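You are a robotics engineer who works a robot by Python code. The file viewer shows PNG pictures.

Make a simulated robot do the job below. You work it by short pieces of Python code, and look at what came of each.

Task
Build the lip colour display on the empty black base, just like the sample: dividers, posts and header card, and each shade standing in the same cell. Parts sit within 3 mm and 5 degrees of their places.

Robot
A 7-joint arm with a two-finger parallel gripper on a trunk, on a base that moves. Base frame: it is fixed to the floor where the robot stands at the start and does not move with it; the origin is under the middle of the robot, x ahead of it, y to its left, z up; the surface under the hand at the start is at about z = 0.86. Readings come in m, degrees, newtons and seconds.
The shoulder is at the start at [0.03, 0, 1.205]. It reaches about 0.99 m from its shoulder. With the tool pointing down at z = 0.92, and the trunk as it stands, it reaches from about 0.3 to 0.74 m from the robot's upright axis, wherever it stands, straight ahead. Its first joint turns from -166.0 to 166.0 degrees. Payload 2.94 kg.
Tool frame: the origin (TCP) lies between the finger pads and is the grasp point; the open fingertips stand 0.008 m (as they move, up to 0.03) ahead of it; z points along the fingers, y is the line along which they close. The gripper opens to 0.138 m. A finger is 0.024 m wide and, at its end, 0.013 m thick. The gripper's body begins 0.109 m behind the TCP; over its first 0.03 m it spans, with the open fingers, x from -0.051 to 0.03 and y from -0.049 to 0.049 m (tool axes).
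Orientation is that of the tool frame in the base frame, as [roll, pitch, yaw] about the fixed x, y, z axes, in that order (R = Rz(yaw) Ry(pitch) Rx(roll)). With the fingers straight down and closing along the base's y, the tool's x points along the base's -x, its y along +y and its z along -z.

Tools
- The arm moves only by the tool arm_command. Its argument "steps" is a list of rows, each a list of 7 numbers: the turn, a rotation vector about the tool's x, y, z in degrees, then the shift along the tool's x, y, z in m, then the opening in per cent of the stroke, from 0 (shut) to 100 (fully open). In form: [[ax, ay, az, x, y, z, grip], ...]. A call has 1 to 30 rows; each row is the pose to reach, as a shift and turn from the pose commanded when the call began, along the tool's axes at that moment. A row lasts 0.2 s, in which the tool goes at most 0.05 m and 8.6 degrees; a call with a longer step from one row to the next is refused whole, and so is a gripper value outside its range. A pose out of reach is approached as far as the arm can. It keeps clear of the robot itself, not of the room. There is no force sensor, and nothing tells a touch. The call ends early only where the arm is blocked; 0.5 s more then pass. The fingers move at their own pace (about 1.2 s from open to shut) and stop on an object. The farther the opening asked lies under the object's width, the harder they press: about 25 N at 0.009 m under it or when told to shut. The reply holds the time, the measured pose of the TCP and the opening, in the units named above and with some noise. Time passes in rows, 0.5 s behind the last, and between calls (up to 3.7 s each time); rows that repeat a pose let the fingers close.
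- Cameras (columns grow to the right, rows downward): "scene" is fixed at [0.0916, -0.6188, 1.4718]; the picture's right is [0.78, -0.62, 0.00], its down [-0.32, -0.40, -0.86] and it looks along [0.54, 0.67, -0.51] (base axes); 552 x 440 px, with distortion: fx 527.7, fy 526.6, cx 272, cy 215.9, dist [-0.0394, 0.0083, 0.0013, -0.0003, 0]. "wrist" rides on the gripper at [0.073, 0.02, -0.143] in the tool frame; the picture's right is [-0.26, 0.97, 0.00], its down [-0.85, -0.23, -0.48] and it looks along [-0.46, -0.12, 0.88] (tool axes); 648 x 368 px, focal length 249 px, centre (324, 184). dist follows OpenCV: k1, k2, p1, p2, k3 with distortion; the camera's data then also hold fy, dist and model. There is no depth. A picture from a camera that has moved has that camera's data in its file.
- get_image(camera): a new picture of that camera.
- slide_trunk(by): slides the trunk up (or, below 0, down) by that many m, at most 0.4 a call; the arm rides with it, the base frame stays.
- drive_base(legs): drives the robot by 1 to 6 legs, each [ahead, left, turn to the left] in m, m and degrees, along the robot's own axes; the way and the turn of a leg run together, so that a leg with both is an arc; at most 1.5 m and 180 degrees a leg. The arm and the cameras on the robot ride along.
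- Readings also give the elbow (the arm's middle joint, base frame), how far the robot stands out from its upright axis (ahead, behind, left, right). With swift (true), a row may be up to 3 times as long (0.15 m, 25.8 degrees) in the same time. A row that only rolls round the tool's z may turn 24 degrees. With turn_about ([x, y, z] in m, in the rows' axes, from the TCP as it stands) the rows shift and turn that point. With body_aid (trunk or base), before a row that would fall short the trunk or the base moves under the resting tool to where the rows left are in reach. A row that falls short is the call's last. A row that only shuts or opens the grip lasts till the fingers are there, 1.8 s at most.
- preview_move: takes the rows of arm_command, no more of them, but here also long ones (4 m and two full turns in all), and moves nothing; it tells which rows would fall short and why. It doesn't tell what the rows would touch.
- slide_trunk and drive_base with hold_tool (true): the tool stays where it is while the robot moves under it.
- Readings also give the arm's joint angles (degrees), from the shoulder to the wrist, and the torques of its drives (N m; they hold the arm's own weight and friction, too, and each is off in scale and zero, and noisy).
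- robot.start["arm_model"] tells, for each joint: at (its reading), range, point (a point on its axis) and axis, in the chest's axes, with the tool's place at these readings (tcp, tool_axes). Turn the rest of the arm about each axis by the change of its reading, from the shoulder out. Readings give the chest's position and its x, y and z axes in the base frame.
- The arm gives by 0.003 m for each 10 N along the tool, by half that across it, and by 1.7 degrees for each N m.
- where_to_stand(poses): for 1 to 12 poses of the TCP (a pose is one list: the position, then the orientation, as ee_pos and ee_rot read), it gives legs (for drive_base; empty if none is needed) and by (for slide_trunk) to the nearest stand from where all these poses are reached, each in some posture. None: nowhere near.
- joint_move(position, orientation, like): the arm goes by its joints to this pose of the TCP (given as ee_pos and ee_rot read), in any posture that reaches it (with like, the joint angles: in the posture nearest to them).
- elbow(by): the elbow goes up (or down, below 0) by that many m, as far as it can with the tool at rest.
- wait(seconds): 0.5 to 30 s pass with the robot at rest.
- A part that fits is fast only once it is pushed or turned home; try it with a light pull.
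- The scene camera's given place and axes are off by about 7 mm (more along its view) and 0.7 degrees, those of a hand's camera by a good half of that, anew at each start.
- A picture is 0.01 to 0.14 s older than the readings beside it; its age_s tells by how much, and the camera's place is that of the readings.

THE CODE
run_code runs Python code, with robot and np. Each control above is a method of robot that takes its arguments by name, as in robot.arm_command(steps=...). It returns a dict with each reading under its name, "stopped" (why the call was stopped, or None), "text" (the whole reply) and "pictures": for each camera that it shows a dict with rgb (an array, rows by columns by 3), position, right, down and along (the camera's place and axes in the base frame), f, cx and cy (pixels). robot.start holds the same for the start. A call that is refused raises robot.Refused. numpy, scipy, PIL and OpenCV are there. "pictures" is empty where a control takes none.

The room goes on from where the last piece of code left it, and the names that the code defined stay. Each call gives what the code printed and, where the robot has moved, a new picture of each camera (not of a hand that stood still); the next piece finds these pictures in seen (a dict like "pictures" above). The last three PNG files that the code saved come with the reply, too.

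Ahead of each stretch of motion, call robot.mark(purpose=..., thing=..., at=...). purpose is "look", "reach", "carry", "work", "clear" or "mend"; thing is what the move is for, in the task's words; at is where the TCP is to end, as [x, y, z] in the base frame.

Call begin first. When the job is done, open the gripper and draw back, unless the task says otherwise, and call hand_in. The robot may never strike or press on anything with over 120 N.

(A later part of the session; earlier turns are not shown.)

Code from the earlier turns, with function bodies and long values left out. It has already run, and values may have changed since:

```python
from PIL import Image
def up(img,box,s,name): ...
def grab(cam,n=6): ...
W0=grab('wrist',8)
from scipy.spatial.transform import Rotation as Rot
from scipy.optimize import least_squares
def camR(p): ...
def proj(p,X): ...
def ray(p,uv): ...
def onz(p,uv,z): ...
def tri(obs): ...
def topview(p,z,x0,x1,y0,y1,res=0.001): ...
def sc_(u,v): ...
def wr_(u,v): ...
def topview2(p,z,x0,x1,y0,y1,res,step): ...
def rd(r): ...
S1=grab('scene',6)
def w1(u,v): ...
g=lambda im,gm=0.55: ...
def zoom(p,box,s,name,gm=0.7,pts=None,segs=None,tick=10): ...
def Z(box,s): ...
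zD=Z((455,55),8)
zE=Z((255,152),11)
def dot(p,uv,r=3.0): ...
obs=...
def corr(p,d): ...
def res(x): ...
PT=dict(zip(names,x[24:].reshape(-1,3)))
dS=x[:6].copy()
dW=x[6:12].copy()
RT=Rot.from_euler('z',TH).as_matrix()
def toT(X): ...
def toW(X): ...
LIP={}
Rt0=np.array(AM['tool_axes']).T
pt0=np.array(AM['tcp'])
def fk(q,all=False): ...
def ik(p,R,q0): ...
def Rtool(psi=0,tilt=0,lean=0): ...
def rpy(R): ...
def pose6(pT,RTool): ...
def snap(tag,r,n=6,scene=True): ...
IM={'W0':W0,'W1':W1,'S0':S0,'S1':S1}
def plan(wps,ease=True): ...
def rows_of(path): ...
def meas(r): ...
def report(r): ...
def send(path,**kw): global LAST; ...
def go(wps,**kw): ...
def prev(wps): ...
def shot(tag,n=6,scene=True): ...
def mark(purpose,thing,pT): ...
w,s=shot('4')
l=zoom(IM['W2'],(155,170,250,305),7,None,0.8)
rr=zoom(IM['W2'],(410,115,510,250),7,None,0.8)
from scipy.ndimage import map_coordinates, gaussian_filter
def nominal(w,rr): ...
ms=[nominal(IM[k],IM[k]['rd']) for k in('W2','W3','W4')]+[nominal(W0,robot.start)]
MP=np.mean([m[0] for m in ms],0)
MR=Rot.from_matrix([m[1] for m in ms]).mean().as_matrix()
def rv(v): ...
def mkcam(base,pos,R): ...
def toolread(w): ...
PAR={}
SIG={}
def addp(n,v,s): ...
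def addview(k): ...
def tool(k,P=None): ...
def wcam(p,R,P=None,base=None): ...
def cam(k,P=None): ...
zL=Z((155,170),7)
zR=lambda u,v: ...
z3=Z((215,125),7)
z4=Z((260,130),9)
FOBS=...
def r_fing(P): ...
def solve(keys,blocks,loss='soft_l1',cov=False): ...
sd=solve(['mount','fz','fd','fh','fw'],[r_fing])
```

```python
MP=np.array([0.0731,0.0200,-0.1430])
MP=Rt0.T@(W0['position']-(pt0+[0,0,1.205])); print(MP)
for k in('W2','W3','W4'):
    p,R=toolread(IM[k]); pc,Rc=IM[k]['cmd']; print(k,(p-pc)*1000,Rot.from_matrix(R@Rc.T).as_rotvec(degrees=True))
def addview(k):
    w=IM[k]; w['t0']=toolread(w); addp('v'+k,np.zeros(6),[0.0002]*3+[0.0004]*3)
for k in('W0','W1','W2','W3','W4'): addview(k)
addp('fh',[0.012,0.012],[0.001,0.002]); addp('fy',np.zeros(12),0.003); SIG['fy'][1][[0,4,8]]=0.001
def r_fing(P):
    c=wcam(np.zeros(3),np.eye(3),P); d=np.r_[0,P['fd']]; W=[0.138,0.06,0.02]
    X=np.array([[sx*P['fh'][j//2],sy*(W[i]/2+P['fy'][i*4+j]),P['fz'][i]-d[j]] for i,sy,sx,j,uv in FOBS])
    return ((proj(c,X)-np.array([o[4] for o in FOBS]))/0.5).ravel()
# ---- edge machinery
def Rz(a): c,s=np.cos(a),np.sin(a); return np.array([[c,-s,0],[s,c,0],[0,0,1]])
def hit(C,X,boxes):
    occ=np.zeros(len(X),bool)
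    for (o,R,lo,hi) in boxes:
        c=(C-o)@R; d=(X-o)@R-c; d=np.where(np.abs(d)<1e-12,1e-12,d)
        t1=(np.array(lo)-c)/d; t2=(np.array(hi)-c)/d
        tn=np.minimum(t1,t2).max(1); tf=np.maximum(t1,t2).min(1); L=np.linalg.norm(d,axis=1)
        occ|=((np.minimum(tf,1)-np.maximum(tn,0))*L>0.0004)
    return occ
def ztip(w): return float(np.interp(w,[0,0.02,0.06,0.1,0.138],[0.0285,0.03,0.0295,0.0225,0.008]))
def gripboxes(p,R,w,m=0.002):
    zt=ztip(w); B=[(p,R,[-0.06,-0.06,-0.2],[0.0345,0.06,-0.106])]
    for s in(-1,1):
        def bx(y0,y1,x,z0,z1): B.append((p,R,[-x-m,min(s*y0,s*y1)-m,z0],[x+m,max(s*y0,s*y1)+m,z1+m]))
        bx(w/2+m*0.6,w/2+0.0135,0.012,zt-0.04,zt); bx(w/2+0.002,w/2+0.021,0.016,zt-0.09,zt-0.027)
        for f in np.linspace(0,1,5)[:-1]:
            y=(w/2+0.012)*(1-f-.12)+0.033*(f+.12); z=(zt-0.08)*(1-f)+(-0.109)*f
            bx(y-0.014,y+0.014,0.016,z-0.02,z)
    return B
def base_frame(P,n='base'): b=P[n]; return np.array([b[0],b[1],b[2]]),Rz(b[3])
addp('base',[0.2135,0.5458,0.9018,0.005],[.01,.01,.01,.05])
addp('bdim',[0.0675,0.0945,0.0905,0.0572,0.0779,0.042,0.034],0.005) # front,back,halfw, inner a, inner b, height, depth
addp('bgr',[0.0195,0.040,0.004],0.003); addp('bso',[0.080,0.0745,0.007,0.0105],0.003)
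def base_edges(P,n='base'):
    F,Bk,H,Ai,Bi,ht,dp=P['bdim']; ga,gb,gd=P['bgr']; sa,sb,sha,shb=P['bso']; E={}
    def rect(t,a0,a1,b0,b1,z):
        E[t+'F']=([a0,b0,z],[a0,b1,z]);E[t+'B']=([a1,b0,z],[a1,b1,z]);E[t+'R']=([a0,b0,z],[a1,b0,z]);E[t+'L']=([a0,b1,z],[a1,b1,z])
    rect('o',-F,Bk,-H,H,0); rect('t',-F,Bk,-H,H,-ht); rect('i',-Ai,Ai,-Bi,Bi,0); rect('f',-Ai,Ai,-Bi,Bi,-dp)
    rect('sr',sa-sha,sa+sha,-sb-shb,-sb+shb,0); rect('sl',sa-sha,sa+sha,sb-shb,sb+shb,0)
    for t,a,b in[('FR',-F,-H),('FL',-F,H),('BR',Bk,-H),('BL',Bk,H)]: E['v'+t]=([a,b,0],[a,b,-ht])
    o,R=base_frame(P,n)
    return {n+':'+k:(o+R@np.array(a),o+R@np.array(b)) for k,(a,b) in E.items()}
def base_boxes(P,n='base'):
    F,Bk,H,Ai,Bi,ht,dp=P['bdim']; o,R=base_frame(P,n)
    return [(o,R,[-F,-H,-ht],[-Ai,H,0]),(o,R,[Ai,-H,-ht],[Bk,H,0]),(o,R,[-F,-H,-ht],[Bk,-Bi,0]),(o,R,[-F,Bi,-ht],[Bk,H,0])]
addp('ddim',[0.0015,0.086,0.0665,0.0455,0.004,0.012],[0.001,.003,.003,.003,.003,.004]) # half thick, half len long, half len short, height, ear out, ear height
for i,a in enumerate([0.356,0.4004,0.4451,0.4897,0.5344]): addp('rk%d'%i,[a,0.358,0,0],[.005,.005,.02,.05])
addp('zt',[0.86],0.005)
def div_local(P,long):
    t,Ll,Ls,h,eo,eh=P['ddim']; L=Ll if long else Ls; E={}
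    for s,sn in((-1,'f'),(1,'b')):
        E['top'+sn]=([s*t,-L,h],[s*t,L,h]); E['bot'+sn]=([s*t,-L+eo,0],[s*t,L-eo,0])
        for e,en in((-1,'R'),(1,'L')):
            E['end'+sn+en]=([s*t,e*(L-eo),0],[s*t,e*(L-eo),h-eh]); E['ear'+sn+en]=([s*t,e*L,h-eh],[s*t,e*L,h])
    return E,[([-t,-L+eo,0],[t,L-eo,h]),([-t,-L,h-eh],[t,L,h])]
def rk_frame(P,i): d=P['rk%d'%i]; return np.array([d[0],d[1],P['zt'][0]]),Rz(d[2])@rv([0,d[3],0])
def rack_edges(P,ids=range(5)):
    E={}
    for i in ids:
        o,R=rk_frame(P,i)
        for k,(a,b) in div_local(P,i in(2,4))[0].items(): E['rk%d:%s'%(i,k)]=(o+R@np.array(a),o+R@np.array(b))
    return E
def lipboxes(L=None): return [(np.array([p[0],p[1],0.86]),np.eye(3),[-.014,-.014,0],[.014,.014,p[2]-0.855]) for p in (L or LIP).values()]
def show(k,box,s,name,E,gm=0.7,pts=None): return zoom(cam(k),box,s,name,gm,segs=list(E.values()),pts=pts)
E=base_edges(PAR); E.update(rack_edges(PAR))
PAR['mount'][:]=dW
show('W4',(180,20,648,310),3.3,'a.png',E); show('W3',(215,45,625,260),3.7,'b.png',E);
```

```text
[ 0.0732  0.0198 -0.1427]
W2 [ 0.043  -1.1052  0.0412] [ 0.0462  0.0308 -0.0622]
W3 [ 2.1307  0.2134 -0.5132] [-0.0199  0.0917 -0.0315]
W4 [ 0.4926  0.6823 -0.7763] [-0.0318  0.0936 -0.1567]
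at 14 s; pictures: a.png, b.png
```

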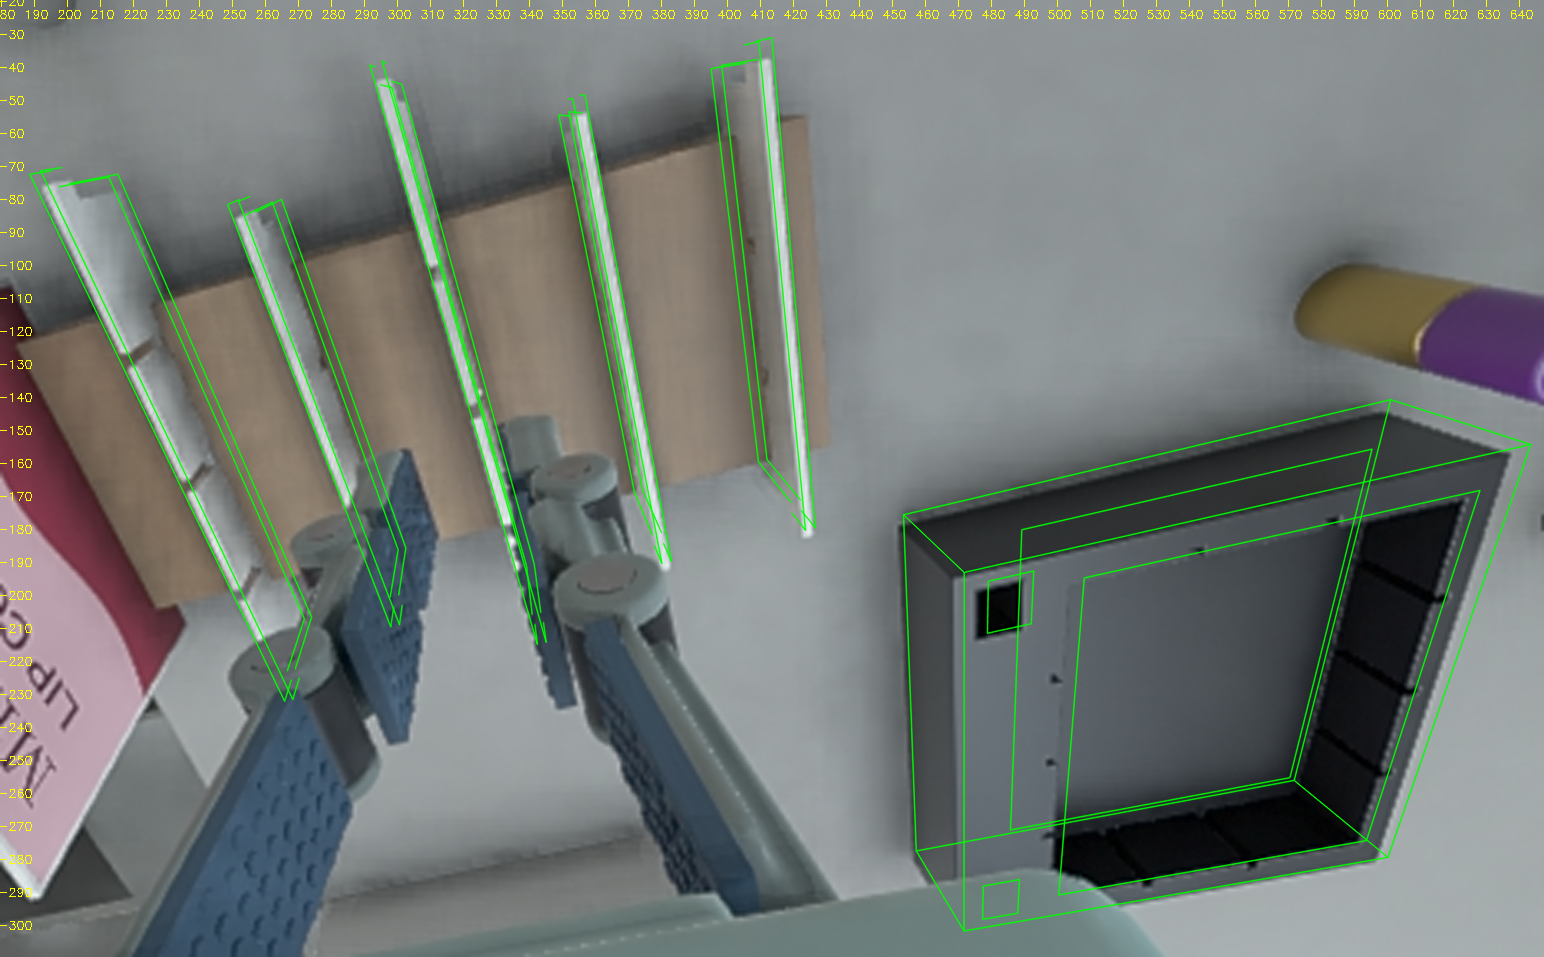

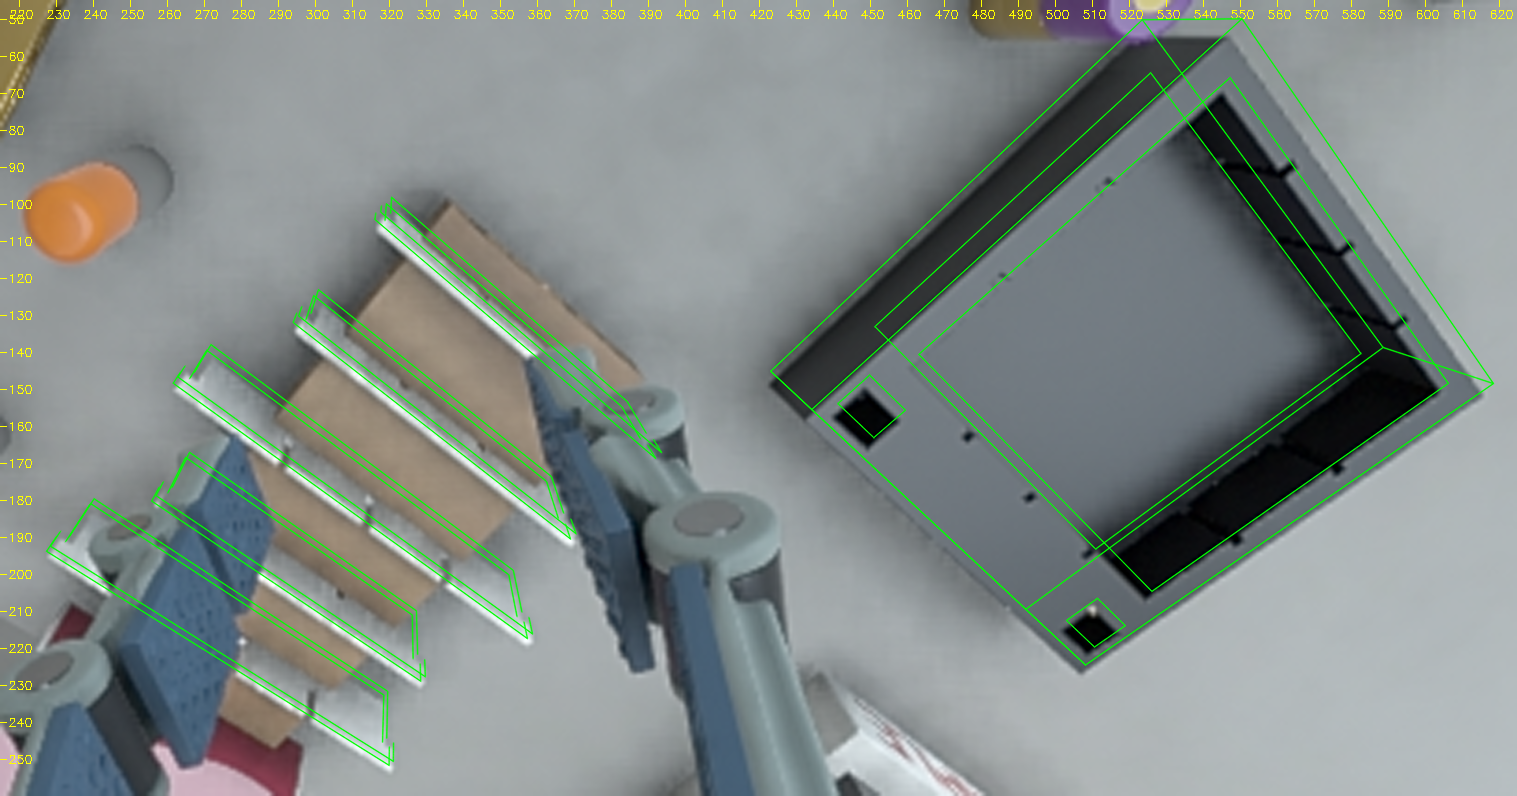

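```python
zb=Z((415,45),6); f24=Z((0,0),2.4)
def base_pts(P,n='base'):
    F,Bk,H,Ai,Bi,ht,dp=P['bdim']; ga,gb,gd=P['bgr']; sa,sb,sha,shb=P['bso']; o,R=base_frame(P,n)
    D={'FL':(-F,H,0),'FR':(-F,-H,0),'BL':(Bk,H,0),'BR':(Bk,-H,0),'BRb':(Bk,-H,-ht),'FRb':(-F,-H,-ht),'FLb':(-F,H,-ht),'BLb':(Bk,H,-ht),'FLi':(-Ai,Bi,0),'FRi':(-Ai,-Bi,0),'BLi':(Ai,Bi,0),'BRi':(Ai,-Bi,0),'sR':(sa,-sb,0),'sL':(sa,sb,0),'FLf':(-Ai,Bi,-dp)}
    return {k:o+R@np.array(v) for k,v in D.items()}
def pts_all(P):
    D={'b'+k:v for k,v in base_pts(P).items()}; t,Ll,Ls,h,eo,eh=P['ddim']
    for i in range(5):
        o,R=rk_frame(P,i); L=Ll if i in(2,4) else Ls; D['d%dn'%i]=o+R@[0,-L,h]; D['d%df'%i]=o+R@[0,L,h]
    for n in FREE: D[n]=P[n]
    return D
FREE=['orangeG','pinkG','redG','beigeG','brownG','purpleG','sBrown','sPink','sOrange','pAf1','pAf2','pBf1','pBf2','pAn1','pAn2','pBn1','pBn2','cn']
for n in FREE: addp(n,toT(PT[n]),0.02)
POBS=[]
ren={'bSock':'bsL'}
for n,d in obs.items():
    if n=='tc': continue
    for k,uv in d.items():
        k2='S1' if k=='S' else k
        if n in FREE[:9]: POBS.append((k2,n,dot(IM[k2],uv,2.3 if k=='S' else 3),0.2))
        else: POBS.append((k2,ren.get(n,n),uv,0.5))
for n,uv in [('bFR',(791,60)),('bFL',(1207,641)),('bBL',(553,1093)),('bBR',(107,681)),('bBRb',(47,624)),('bFRi',(781,150)),('bFLi',(1134,634)),('bBLi',(659,970)),('bBRi',(273,597)),('bsR',(205,680)),('bsL',(567,1025))]: POBS.append(('W3',n,zb(*uv),0.4))
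for n,uv in [('d2n',(333,178)),('d2f',(1003,657)),('d1n',(561,65)),('d1f',(1085,469)),('d3f',(799,737)),('d4f',(741,897)),('d4n',(94,492))]: POBS.append(('W3',n,z3(*uv),0.4))
for n,uv in [('pBf2',(509,201)),('pBf1',(472,179)),('pAf2',(407,77)),('pAf1',(369,47)),('cn',(481,630))]: POBS.append(('W3',n,f24(*uv),0.6))
for n,uv,rad in [('beigeG',(122,131),5.5),('purpleG',(1265,101),6)]: POBS.append(('W3',n,dot(IM['W3'],f24(*uv),rad),0.3))
for n,uv,rad in [('brownG',(497,94),4),('pinkG',(798,266),3.3),('redG',(671,512),3),('beigeG',(708,578),3)]: POBS.append(('W2',n,dot(IM['W2'],f24(*uv),rad),0.2))
for n,uv in [('bBL',(1500,152)),('bBR',(1201,232)),('bBRb',(1168,223)),('bsR',(1227,204)),('bsL',(1478,136)),('d0f',(1154,310)),('d0n',(967,356)),('d2n',(956,462)),('d4n',(972,546)),('cn',(1030,656))]: POBS.append(('W2',n,f24(*uv),0.6))
for n,uv in [('bFR',(1529,379)),('bFRb',(1438,348)),('bBR',(1126,468)),('bBRb',(1087,430)),('bFL',(1433,672)),('bFRi',(1498,411)),('bsR',(1158,491)),('d0n',(988,91)),('d0f',(1019,438)),('d1n',(854,131)),('d1f',(915,461)),('d2n',(711,106)),('d3n',(609,204)),('d4n',(468,184)),('cn',(183,344))]: POBS.append(('W4',n,f24(*uv),0.6))
for n,uv in [('bFR',(219,375)),('bFRb',(122,348)),('bFLb',(1015,96))]: POBS.append(('W1',n,zD(*uv),0.5))
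for n,uv in [('bBR',(758,637)),('bBLb',(1160,447)),('bsR',(738,581)),('bFLf',(530,241))]: POBS.append(('S1',n,zE(*uv),0.5))
def r_pts(P):
    D=pts_all(P); C={k:cam(k,P) for k in set(o[0] for o in POBS)}
    r=[(proj(C[k],D[n])-uv)/s for k,n,uv,s in POBS]
    zg=np.array([P[n][2] for n in FREE[:6]])
    return np.r_[np.ravel(r),(zg-zg.mean())/0.0002,(P['base'][2]-P['bdim'][5]-P['zt'][0])/0.0002]
for k in('W0','W1','W2','W3','W4'): addp('v'+k,np.zeros(6),[0.0007]*3+[0.0007]*3)
KEYS=['mount','scam','wf','base','bdim','bso','ddim','zt','fz','fd','fh','fy']+['rk%d'%i for i in range(5)]+['vW%d'%i for i in range(5)]+FREE
sd=solve(KEYS,[r_pts,r_fing])
for k in KEYS: print(k,PAR[k],sd[k])
rr=r_pts(PAR); print(np.sqrt(np.mean(rr**2)),[(o[0],o[1],np.round(e,1)) for o,e in zip(POBS,rr[:2*len(POBS)].reshape(-1,2)) if np.abs(e).max()>2]); print(np.round(r_fing(PAR)*0.5,1))
```

```text
mount [ 0.0024  0.0002 -0.0049  0.0086 -0.0027  0.003 ] [0.0002 0.0003 0.0012 0.001  0.001  0.0009]
scam [-0.0056  0.0024  0.0014 -0.0114  0.0035 -0.0006] [0.0013 0.0015 0.0017 0.0013 0.0013 0.0011]
wf [248.7235] [0.2824]
base [0.2131 0.5493 0.8999 0.0041] [0.0006 0.0007 0.0012 0.0016]
bdim [0.0672 0.0953 0.0914 0.058  0.0782 0.0391 0.0276] [0.0003 0.0004 0.0003 0.0003 0.0003 0.0004 0.0015]
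bso [0.0811 0.0751 0.007  0.0105] [0.0004 0.0004 0.003  0.003 ]
ddim [0.0015 0.0868 0.0669 0.0432 0.004  0.012 ] [0.001  0.0003 0.0002 0.0006 0.003  0.004 ]
zt [0.8607] [0.0013]
fz [0.0082 0.0295 0.0294] [0.0004 0.0005 0.0005]
fd [0.0322 0.039  0.0724] [0.0004 0.0005 0.0005]
fh [0.0116 0.0116] [0.0001 0.0001]
fy [ 0.0003  0.0018  0.0019  0.0025  0.0003  0.0016 -0.      0.0026  0.0004 -0.      0.      0.0027] [0.0005 0.0005 0.0005 0.0005 0.0003 0.0004 0.003  0.0003 0.0002 0.003  0.003  0.0002]
rk0 [ 0.355   0.3594 -0.0078 -0.0049] [0.002  0.0006 0.0043 0.0459]
rk1 [ 0.3999  0.3593 -0.0029 -0.0024] [0.002  0.0005 0.004  0.0459]
rk2 [ 0.4447  0.3593 -0.0051 -0.0016] [0.002  0.0006 0.0037 0.0459]
rk3 [ 0.4895  0.3585 -0.0082 -0.001 ] [0.0021 0.0006 0.0052 0.0459]
rk4 [ 0.5346  0.3589 -0.0069  0.0008] [0.0021 0.0006 0.0041 0.046 ]
vW0 [-0.0001  0.0003 -0.0003  0.      0.0001 -0.0003] [0.0005 0.0005 0.0005 0.0006 0.0007 0.0006]
vW1 [-0.0002 -0.0001  0.0005  0.0001 -0.0002  0.0001] [0.0005 0.0005 0.0004 0.0006 0.0006 0.0005]
vW2 [ 0.0003  0.0005 -0.0004 -0.0002 -0.0001  0.0002] [0.0004 0.0005 0.0004 0.0006 0.0007 0.0006]
vW3 [-0.0011 -0.0003 -0.0004 -0.0002  0.0003 -0.0002] [0.0004 0.0004 0.0004 0.0006 0.0007 0.0005]
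vW4 [ 0.0013 -0.0004  0.0008  0.     -0.0001  0.0003] [0.0005 0.0005 0.0005 0.0007 0.0007 0.0006]
orangeG [0.053  0.1591 0.9284] [0.0007 0.0005 0.0011]
pinkG [0.2513 0.1884 0.9285] [0.0005 0.0004 0.0011]
redG [0.4118 0.0406 0.9284] [0.0006 0.0006 0.0011]
beigeG [0.4853 0.0467 0.9283] [0.0006 0.0006 0.0011]
brownG [0.1107 0.0446 0.9284] [0.0007 0.0006 0.0011]
purpleG [0.1672 0.4137 0.9284] [0.0006 0.0006 0.0011]
sBrown [0.4315 0.6356 0.9863] [0.0008 0.001  0.0012]
sPink [0.4719 0.6367 0.9856] [0.0008 0.001  0.0012]
sOrange [0.4306 0.6753 0.9863] [0.0008 0.0011 0.0012]
pAf1 [0.4046 0.0878 0.8714] [0.0007 0.0007 0.0013]
pAf2 [0.4045 0.1072 0.8714] [0.0007 0.0007 0.0013]
pBf1 [0.4271 0.1526 0.8709] [0.0007 0.0007 0.0014]
pBf2 [0.4259 0.1727 0.87  ] [0.0007 0.0007 0.0015]
pAn1 [0.2951 0.0872 0.8714] [0.0008 0.0008 0.0015]
pAn2 [0.2944 0.1065 0.8706] [0.0012 0.0014 0.0024]
pBn1 [0.3174 0.1462 0.8706] [0.0008 0.0009 0.0016]
pBn2 [0.3169 0.166  0.8717] [0.0011 0.0017 0.0025]
cn [0.5791 0.2904 0.9897] [0.0008 0.0006 0.0012]
0.802857000456429 [('W0', 'beigeG', array([ 2.6, -0.5])), ('W1', 'beigeG', array([-0.7,  3.2])), ('W1', 'd0f', array([ 8.9, -2.2])), ('W0', 'd1n', array([0.6, 2.4])), ('W3', 'bBRi', array([ 2.7, -0.4])), ('W2', 'd4n', array([-2. ,  1.6]))]
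[-0.1  0.3 -0.1  0.   0.2 -1.  -0.4  0.1 -0.  -0.4 -0.1  0.1  0.   0.3  0.7 -0.1 -0.2  0.7 -0.  -0.2 -0.3  0.1  0.4  0.4  0.2  0.1  0.2 -0.2 -0.
  0.1 -0.1 -0.3 -0.2  0.3  0.3 -0.4 -0.5  0.2  0.2 -0.1 -0.3 -0.1 -0.4  0.  -0.3  0.3  0.3 -0.  -0.1 -0.1 -0.1 -0.2  1.1 -0.6 -0.2  0.1 -0.3 -0.1
  0.1  0.4  0.4  0. ]
at 14 s; pictures: none, as the robot has not moved
```

```python
def gray(k):
    w=IM[k]
    if 'gr' not in w: w['gr']=w['f32']@np.array([0.33,0.34,0.33],np.float32)
    return w['gr']
def measure(k,E,boxes,rng=1.6,thr=4,step=2.5,trim=2.0,names=None,img=None,pol=None):
    c=cam(k); G=gray(k) if img is None else img; H,W=G.shape; out=[]
    for n,(A,B) in E.items():
        if names is not None and not names(n): continue
        if min((A-c['position'])@c['along'],(B-c['position'])@c['along'])<0.02: continue
        a,b=proj(c,A),proj(c,B); L=np.linalg.norm(b-a)
        if L<2*trim+1 or L>3000: continue
        m=max(2,int((L-2*trim)/step)); ts=np.linspace(trim/L,1-trim/L,m); X=A+ts[:,None]*(B-A); uv=proj(c,X)
        tg=proj(c,X+(B-A)*1e-3)-uv; tg/=np.linalg.norm(tg,axis=1)[:,None]; nr=np.stack([-tg[:,1],tg[:,0]],1)
        ok=(uv[:,0]>4)&(uv[:,0]<W-5)&(uv[:,1]>4)&(uv[:,1]<H-5)&~hit(c['position'],X,boxes)
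        if k[0]=='W': ok&=uv[:,1]<np.interp(uv[:,0],[0,80,110,185,195,395,470,510,580,648],[400,362,343,330,322,286,281,280,366,500])
        if ok.sum()<2: continue
        ts,uv,tg,nr=ts[ok],uv[ok],tg[ok],nr[ok]; s=np.arange(-rng-1.5,rng+1.51,0.1); al=np.linspace(-1.2,1.2,5)
        Q=uv[:,None,None,:]+s[None,:,None,None]*nr[:,None,None,:]+al[None,None,:,None]*tg[:,None,None,:]
        pr=map_coordinates(G,[Q[...,1],Q[...,0]],order=1).mean(2); gd=np.zeros_like(pr); gd[:,5:-5]=pr[:,10:]-pr[:,:-10]
        win=np.abs(s)<=rng; mg=(gd*np.exp(-0.5*(s/rng)**2))[:,win].mean(0); sg=np.sign(mg[np.abs(mg).argmax()])
        if pol is not None and pol(n): sg=pol(n)
        for i in range(len(ts)):
            q=gd[i]*sg; j=np.where(win,q,-1e9).argmax()
            if q[j]<thr or abs(s[j])>rng-0.05: continue
            lo=j;hi=j
            while lo>0 and q[lo-1]>0.5*q[j] and j-lo<14: lo-=1
            while hi<len(s)-1 and q[hi+1]>0.5*q[j] and hi-j<14: hi+=1
            wq=q[lo:hi+1]-0.5*q[j]; d=(wq*s[lo:hi+1]).sum()/wq.sum()
            out.append((n,ts[i],uv[i]+d*nr[i],nr[i],float(np.hypot(0.22,2.0/q[j]))))
    return out
def edgeblock(k,M,Ef):
    if not M: return lambda P: np.zeros(0)
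    ns=sorted(set(m[0] for m in M)); ix=np.array([ns.index(m[0]) for m in M]); ts=np.array([m[1] for m in M])[:,None]
    uv=np.array([m[2] for m in M]); nr=np.array([m[3] for m in M]); cnt=np.bincount(ix); sg=np.array([m[4] for m in M])*np.sqrt(np.maximum(1,cnt[ix]/10))
    def f(P,raw=False):
        E=Ef(P); A=np.array([E[n][0] for n in ns])[ix]; B=np.array([E[n][1] for n in ns])[ix]
        r=((proj(cam(k,P),A+ts*(B-A))-uv)*nr).sum(1)
        return {n:(round(float(np.median(r[ix==i])),2),int(cnt[i])) for i,n in enumerate(ns)} if raw else r/sg
    return f
_c={}
def cached(fn):
    st={}
    def f(P):
        if st.get('P') is not P or P is PAR: st['P']=P; st['v']=fn(P)
        return st['v']
    return f
def E_all(P): E=base_edges(P); E.update(rack_edges(P)); return E
E_allc=cached(E_all)
RACKBOX=(np.array([0,0,0.]),np.eye(3),[0.342,0.311,0.86],[0.599,0.408,0.882]); CARDBOX=(np.zeros(3),np.eye(3),[0.577,0.288,0.86],[0.582,0.430,0.992])
for n in FREE[:6]: LIP[n]=PAR[n].copy()
def occl(k,ids=range(5)):
    B=base_boxes(PAR)+lipboxes()+[RACKBOX,CARDBOX]
    for i in ids:
        o,R=rk_frame(PAR,i); B+=[(o,R,lo,hi) for lo,hi in div_local(PAR,i in(2,4))[1]]
    kk='W'+k[1:]
    B+=gripboxes(*tool(kk),IM[kk].get('rd',{}).get('gripper_width',0.138))
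    return B
sel=lambda n: n.startswith('base') or ':top' in n or ':bot' in n or ':end' in n
VIEWS=['W0','W1','W2','W3','W4','S1']
for it in range(2):
    MS={k:measure(k,E_all(PAR),occl(k),names=(sel if k in('W3','W4') else lambda n:n.startswith('base')),rng=1.6 if it==0 else 1.2) for k in VIEWS}
    BL={k:edgeblock(k,MS[k],E_allc) for k in VIEWS}
    sd=solve(KEYS,[r_pts,r_fing]+list(BL.values()))
for k in KEYS[:22]: print(k,PAR[k],sd[k])
for k in VIEWS: print(k,BL[k](PAR,True))
show('W4',(180,20,648,310),3.3,'a.png',{},pts=[m[2] for m in MS['W4']]); show('W3',(215,45,625,260),3.7,'b.png',E_all(PAR));
```

```text
mount [ 0.0025  0.0003 -0.005   0.0093 -0.0034  0.003 ] [0.0002 0.0003 0.0011 0.0006 0.0008 0.0009]
scam [-0.0056  0.0036  0.0001 -0.0102  0.0037  0.0013] [0.0012 0.0012 0.0016 0.0007 0.0011 0.0009]
wf [248.5273] [0.254]
base [0.2134 0.5494 0.8997 0.0028] [0.0005 0.0007 0.0011 0.0011]
bdim [0.0678 0.0958 0.0917 0.0585 0.0786 0.0394 0.0272] [0.0001 0.0002 0.0002 0.0001 0.0001 0.0001 0.0001]
bso [0.081  0.075  0.0074 0.0103] [0.0002 0.0002 0.0001 0.0001]
ddim [0.0015 0.0868 0.067  0.0411 0.0045 0.012 ] [0.     0.0002 0.0002 0.0003 0.0002 0.004 ]
zt [0.8624] [0.0011]
fz [0.0082 0.0295 0.0294] [0.0004 0.0005 0.0005]
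fd [0.0322 0.0391 0.0725] [0.0004 0.0005 0.0005]
fh [0.0116 0.0116] [0.0001 0.0001]
fy [ 0.0004  0.0019  0.002   0.0026  0.0003  0.0016  0.      0.0026  0.0004 -0.     -0.      0.0027] [0.0004 0.0005 0.0005 0.0005 0.0003 0.0003 0.003  0.0003 0.0002 0.003  0.003  0.0002]
rk0 [ 0.3545  0.3592 -0.0067  0.0033] [0.0005 0.0005 0.0015 0.003 ]
rk1 [ 0.3997  0.3595 -0.0064  0.    ] [0.0005 0.0005 0.0015 0.0029]
rk2 [ 0.4453  0.3592 -0.0077 -0.0082] [0.0005 0.0005 0.0014 0.0024]
rk3 [ 0.4905  0.3582 -0.0052 -0.0087] [0.0006 0.0005 0.0018 0.0045]
rk4 [ 0.5363  0.3584 -0.0092 -0.0172] [0.0006 0.0005 0.0016 0.0042]
vW0 [-0.      0.0001 -0.0002 -0.      0.0003 -0.0006] [0.0005 0.0005 0.0005 0.0006 0.0006 0.0006]
vW1 [-0.0002 -0.      0.0004  0.0001 -0.0005 -0.0001] [0.0005 0.0005 0.0004 0.0005 0.0006 0.0005]
vW2 [ 0.0003  0.0008 -0.0003 -0.0007 -0.0001  0.0003] [0.0004 0.0004 0.0004 0.0005 0.0006 0.0004]
vW3 [-0.0009 -0.0003 -0.0006 -0.0001  0.001  -0.0003] [0.0004 0.0004 0.0004 0.0005 0.0005 0.0004]
vW4 [ 0.0012 -0.0005  0.0009 -0.     -0.0005  0.0009] [0.0004 0.0005 0.0004 0.0006 0.0005 0.0005]
Traceback (most recent call last):
  File "code18", line 66, in <module>
    for k in VIEWS: print(k,BL[k](PAR,True))
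                            ~~~~~^^^^^^^^^^
TypeError: edgeblock.<locals>.<lambda>() takes 1 positional argument but 2 were given
at 14 s; pictures: none, as the robot has not moved
```

```python
for k in VIEWS:
    if MS[k]: print(k,BL[k](PAR,True))
show('W4',(180,20,648,310),3.3,'a.png',{},pts=[m[2] for m in MS['W4']]); show('W3',(215,45,625,260),3.7,'b.png',E_all(PAR));
zoom(cam('W4'),(180,30,340,220),7,'c.png',1.0);
```

```text
W1 {'base:fB': (-0.1, 17), 'base:fL': (-0.08, 21), 'base:iB': (0.15, 19), 'base:iF': (0.46, 37), 'base:iL': (-0.0, 26), 'base:iR': (-0.47, 8), 'base:oB': (0.02, 11), 'base:oF': (-0.12, 35), 'base:oL': (0.08, 36), 'base:oR': (0.1, 10), 'base:slB': (0.17, 3), 'base:slF': (-0.23, 3), 'base:slL': (0.04, 2), 'base:slR': (0.04, 2), 'base:tF': (0.06, 44), 'base:tR': (-0.1, 5), 'base:vFL': (0.11, 7), 'base:vFR': (-0.11, 3)}
W2 {'base:fB': (0.12, 35), 'base:fL': (-0.11, 15), 'base:iB': (0.01, 44), 'base:iL': (-0.07, 15), 'base:iR': (-0.5, 17), 'base:oB': (-0.1, 50), 'base:oL': (0.06, 27), 'base:oR': (0.06, 37), 'base:slB': (-0.02, 4), 'base:slF': (-0.08, 4), 'base:slL': (0.09, 2), 'base:slR': (0.1, 2), 'base:srB': (0.03, 3), 'base:srF': (-0.12, 4), 'base:srL': (0.14, 2), 'base:srR': (-0.12, 2), 'base:tR': (0.01, 33), 'base:vBR': (-0.16, 4)}
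W3 {'base:fF': (-0.24, 28), 'base:fL': (-0.1, 32), 'base:iB': (0.32, 24), 'base:iF': (0.11, 38), 'base:iL': (-0.16, 36), 'base:iR': (-0.5, 28), 'base:oB': (-0.6, 37), 'base:oF': (0.12, 46), 'base:oL': (0.09, 49), 'base:oR': (-0.08, 60), 'base:slB': (0.05, 2), 'base:slF': (-0.75, 2), 'base:slL': (-0.09, 2), 'base:slR': (0.5, 2), 'base:srB': (0.04, 3), 'base:srF': (0.1, 3), 'base:srL': (0.09, 3), 'base:srR': (0.05, 3), 'base:tR': (0.12, 49), 'base:vBR': (-0.17, 4), 'base:vFR': (0.33, 4), 'rk0:botf': (-0.11, 3), 'rk0:topb': (-0.06, 17), 'rk0:topf': (0.01, 17), 'rk1:botf': (-0.03, 3), 'rk1:endfR': (0.11, 2), 'rk1:topb': (-0.06, 33), 'rk1:topf': (0.06, 33), 'rk2:botf': (-0.19, 14), 'rk2:endbR': (0.12, 2), 'rk2:endfL': (-0.18, 2), 'rk2:endfR': (-0.1, 2), 'rk2:topb': (0.02, 41), 'rk2:topf': (0.18, 43), 'rk3:endfL': (-0.24, 1), 'rk3:topb': (-0.07, 19), 'rk3:topf': (0.15, 19), 'rk4:botf': (0.05, 5), 'rk4:endfL': (-0.03, 2), 'rk4:topb': (0.16, 17), 'rk4:topf': (-1.43, 18)}
W4 {'base:fF': (0.18, 21), 'base:iB': (-0.73, 8), 'base:iF': (-0.14, 28), 'base:iR': (0.0, 44), 'base:oB': (0.13, 12), 'base:oF': (0.06, 35), 'base:oR': (-0.04, 66), 'base:srB': (-0.15, 4), 'base:srF': (0.19, 4), 'base:srL': (0.14, 3), 'base:srR': (0.04, 4), 'base:tB': (-0.07, 19), 'base:tR': (-0.06, 58), 'base:vBR': (0.1, 6), 'base:vFR': (0.04, 14), 'rk0:botb': (0.09, 4), 'rk0:endbL': (-0.06, 2), 'rk0:endbR': (0.23, 1), 'rk0:topb': (0.09, 56), 'rk0:topf': (-0.07, 56), 'rk1:botb': (-0.07, 5), 'rk1:topb': (0.04, 47), 'rk1:topf': (-0.03, 49), 'rk2:botf': (0.09, 12), 'rk2:topb': (-0.07, 44), 'rk2:topf': (-0.07, 36), 'rk3:botf': (-0.02, 4), 'rk3:endfR': (-0.03, 1), 'rk3:topb': (-0.06, 30), 'rk3:topf': (-0.01, 29), 'rk4:botf': (-0.01, 11), 'rk4:endfR': (-0.03, 3), 'rk4:topb': (0.02, 49), 'rk4:topf': (0.08, 46)}
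S1 {'base:fF': (0.03, 11), 'base:fL': (-0.01, 12), 'base:iB': (0.04, 13), 'base:iF': (-0.06, 15), 'base:iL': (-0.09, 15), 'base:iR': (0.09, 15), 'base:oB': (0.16, 18), 'base:oF': (-0.0, 16), 'base:oL': (0.02, 22), 'base:oR': (-0.11, 22), 'base:slB': (0.07, 2), 'base:slF': (-0.02, 2), 'base:slR': (0.17, 2), 'base:srB': (-0.0, 2), 'base:srF': (0.05, 2), 'base:srL': (-0.17, 2), 'base:srR': (0.14, 2), 'base:tB': (-0.04, 18), 'base:tR': (-0.06, 22), 'base:vBL': (0.01, 4), 'base:vBR': (0.13, 4)}
at 14 s; pictures: a.png, b.png, c.png
```

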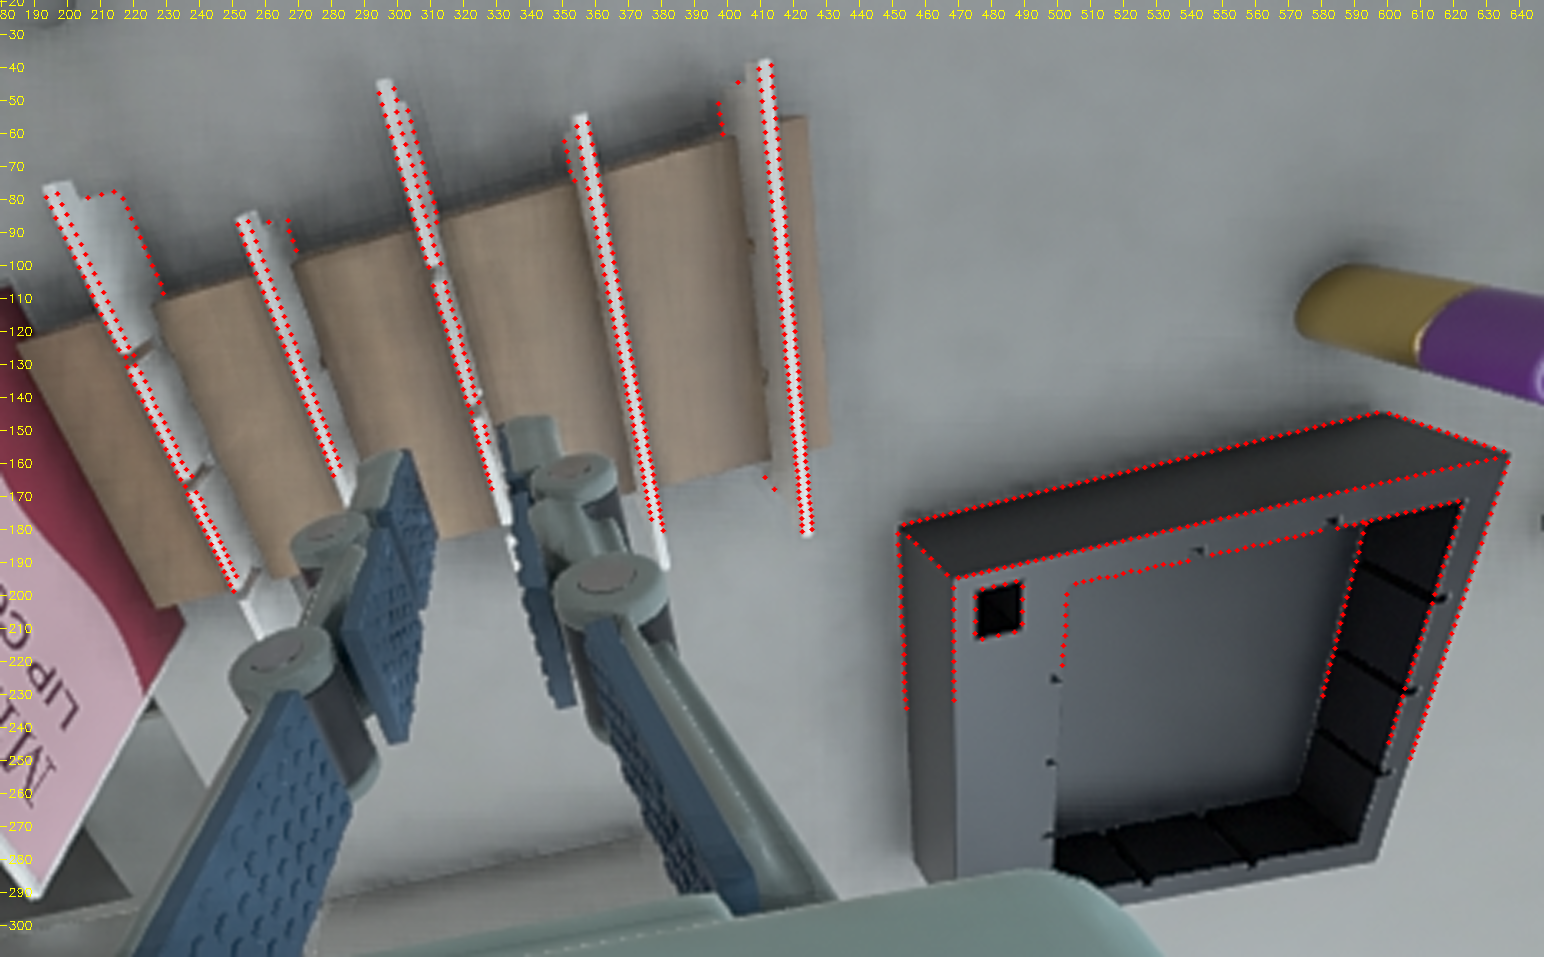

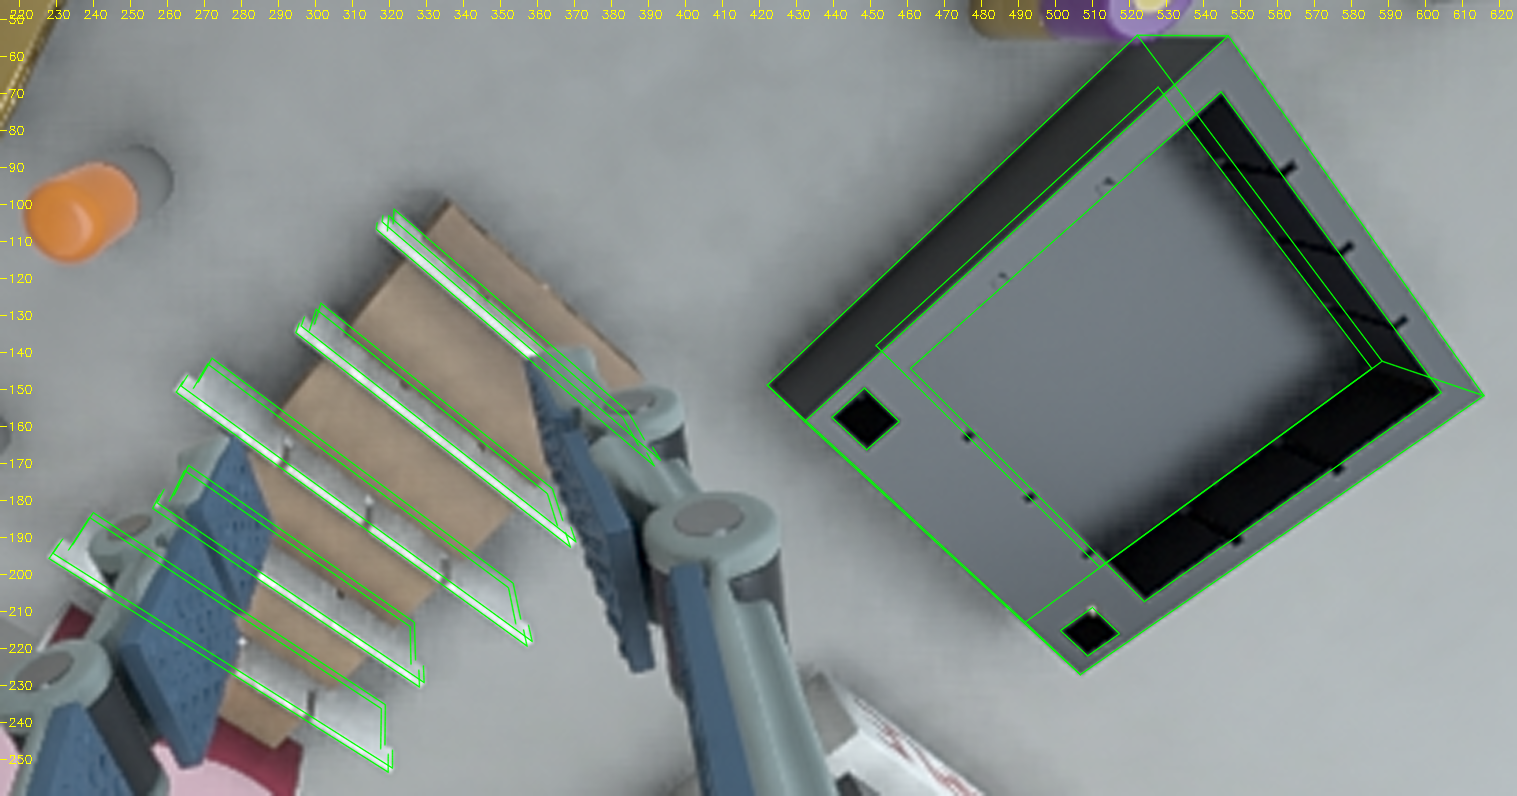

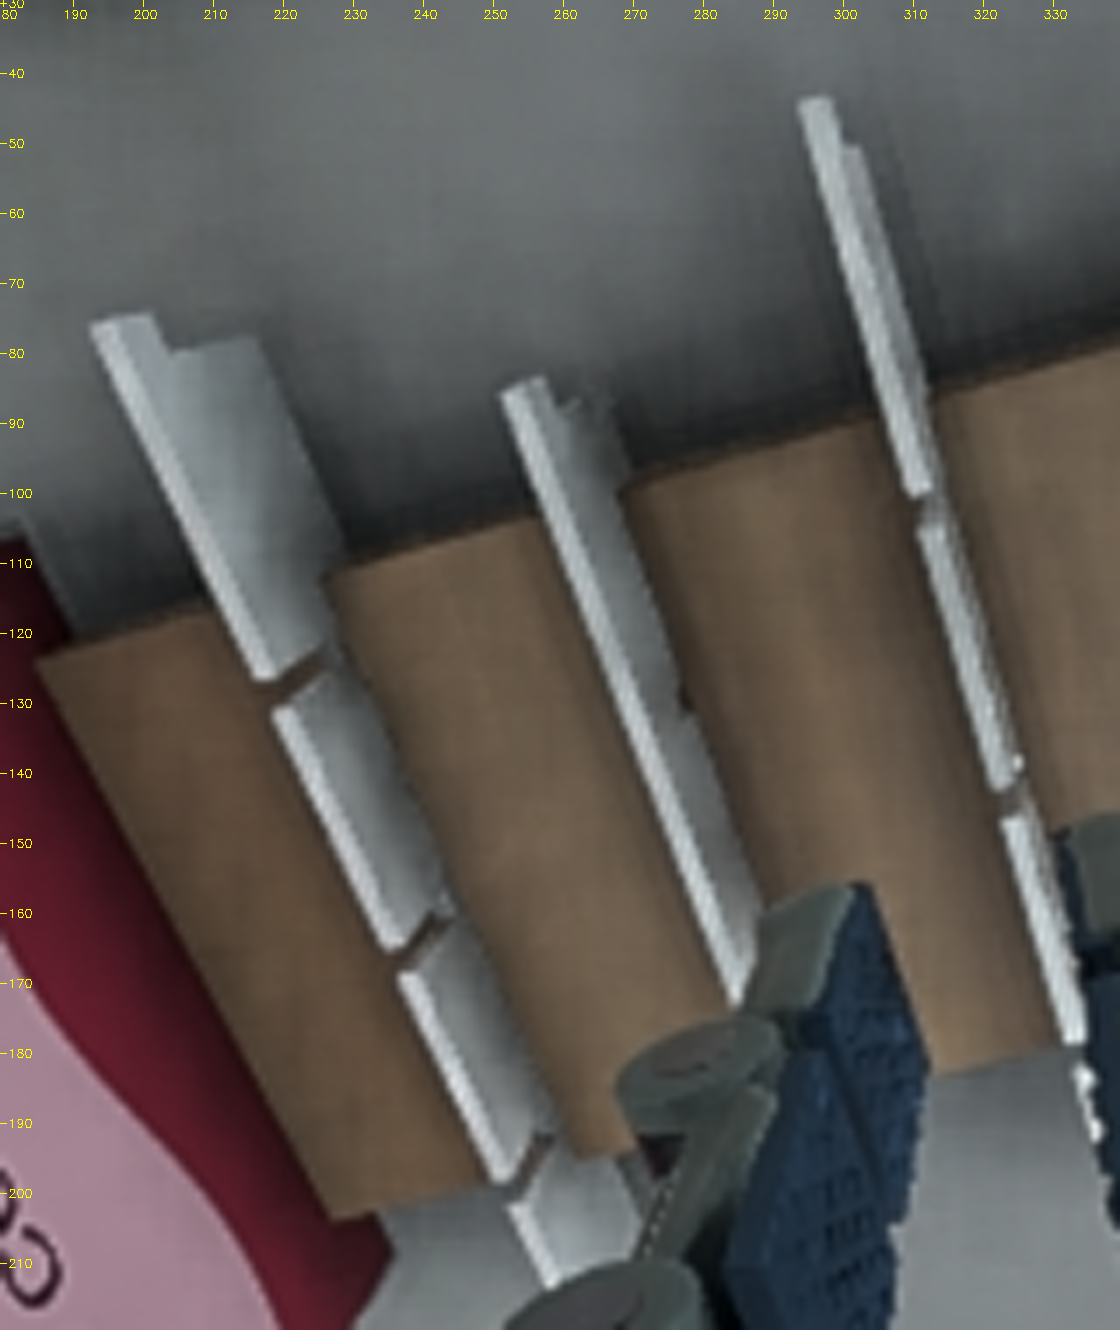

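```python
r=go([dict(p=[0.4436,0.359,0.917],R=Rtool(89.75),g=0.014,v=0.03)])
w,s=shot('5'); addview('W5'); addp('vW5',np.zeros(6),[0.001]*3+[0.001]*3)
def locate(k,Ef,boxes,names=None,extra=[],rngs=(4,2,1.2)):
    for rg in rngs:
        MS[k]=measure(k,Ef(PAR),boxes(k),names=names,rng=rg); BL[k]=edgeblock(k,MS[k],cached(Ef)); sd=solve(['v'+k]+extra,[BL[k]],loss='cauchy')
    p,R=tool(k); pc,Rc=IM[k]['cmd']
    print(k,'tool',p,'minus cmd mm',np.round((p-pc)*1000,2),'deg',np.round(Rot.from_matrix(R@Rc.T).as_rotvec(degrees=True),2),'sd',np.round(sd['v'+k]*1000,2),'read-cmd',np.round((IM[k]['t0'][0]-pc)*1000,2))
    return sd
locate('W5',E_all,occl,sel)
print(BL['W5'](PAR,True))
show('W5',(150,0,648,310),3.1,'a.png',E_all(PAR));
```

```text
t 15.6 stop None cmd [0.4436 0.359  0.917 ] err mm [ 0.3 -0.3 -0.9] deg [ 0.2  -0.1  -0.05] w 0.0141 q [0.5, 49.2, 1.7, 86.2, -1.5, 44.6, -88.3] tq [0.21, -19.23, 0.1, -4.5, -0.05, -0.06, 0.23] chestz 1.2059 {"joints allow a turn about the tool's z of": [300.0, -120.0]}
W5 tool [0.4461 0.3577 0.9169] minus cmd mm [ 2.5  -1.26 -0.06] deg [ 0.29 -0.08  0.08] sd [0.02 0.05 0.04 0.56 0.38 0.19] read-cmd [ 1.92 -1.21  0.52]
{'base:fF': (0.04, 7), 'base:iR': (0.21, 23), 'base:oR': (-0.15, 30), 'base:tB': (0.08, 6), 'base:tR': (-0.14, 65), 'base:vBR': (0.14, 9), 'rk0:botb': (0.49, 4), 'rk0:endbL': (0.07, 7), 'rk0:endbR': (-0.97, 5), 'rk0:endfR': (-0.96, 3), 'rk0:topb': (0.19, 74), 'rk0:topf': (-0.15, 74), 'rk1:botb': (0.09, 6), 'rk1:endbR': (-0.05, 2), 'rk1:topb': (0.06, 44), 'rk1:topf': (-0.11, 49), 'rk2:botf': (0.11, 15), 'rk2:topb': (-0.1, 48), 'rk2:topf': (-0.04, 37), 'rk3:botf': (-0.12, 5), 'rk3:endbR': (0.84, 2), 'rk3:endfR': (-0.21, 2), 'rk3:topb': (0.03, 32), 'rk3:topf': (-0.04, 30), 'rk4:botf': (-0.09, 14), 'rk4:endfR': (-0.21, 7), 'rk4:topb':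 (0.03, 58), 'rk4:topf': (0.07, 58)}
at 16 s; pictures: scene, wrist, a.png
```

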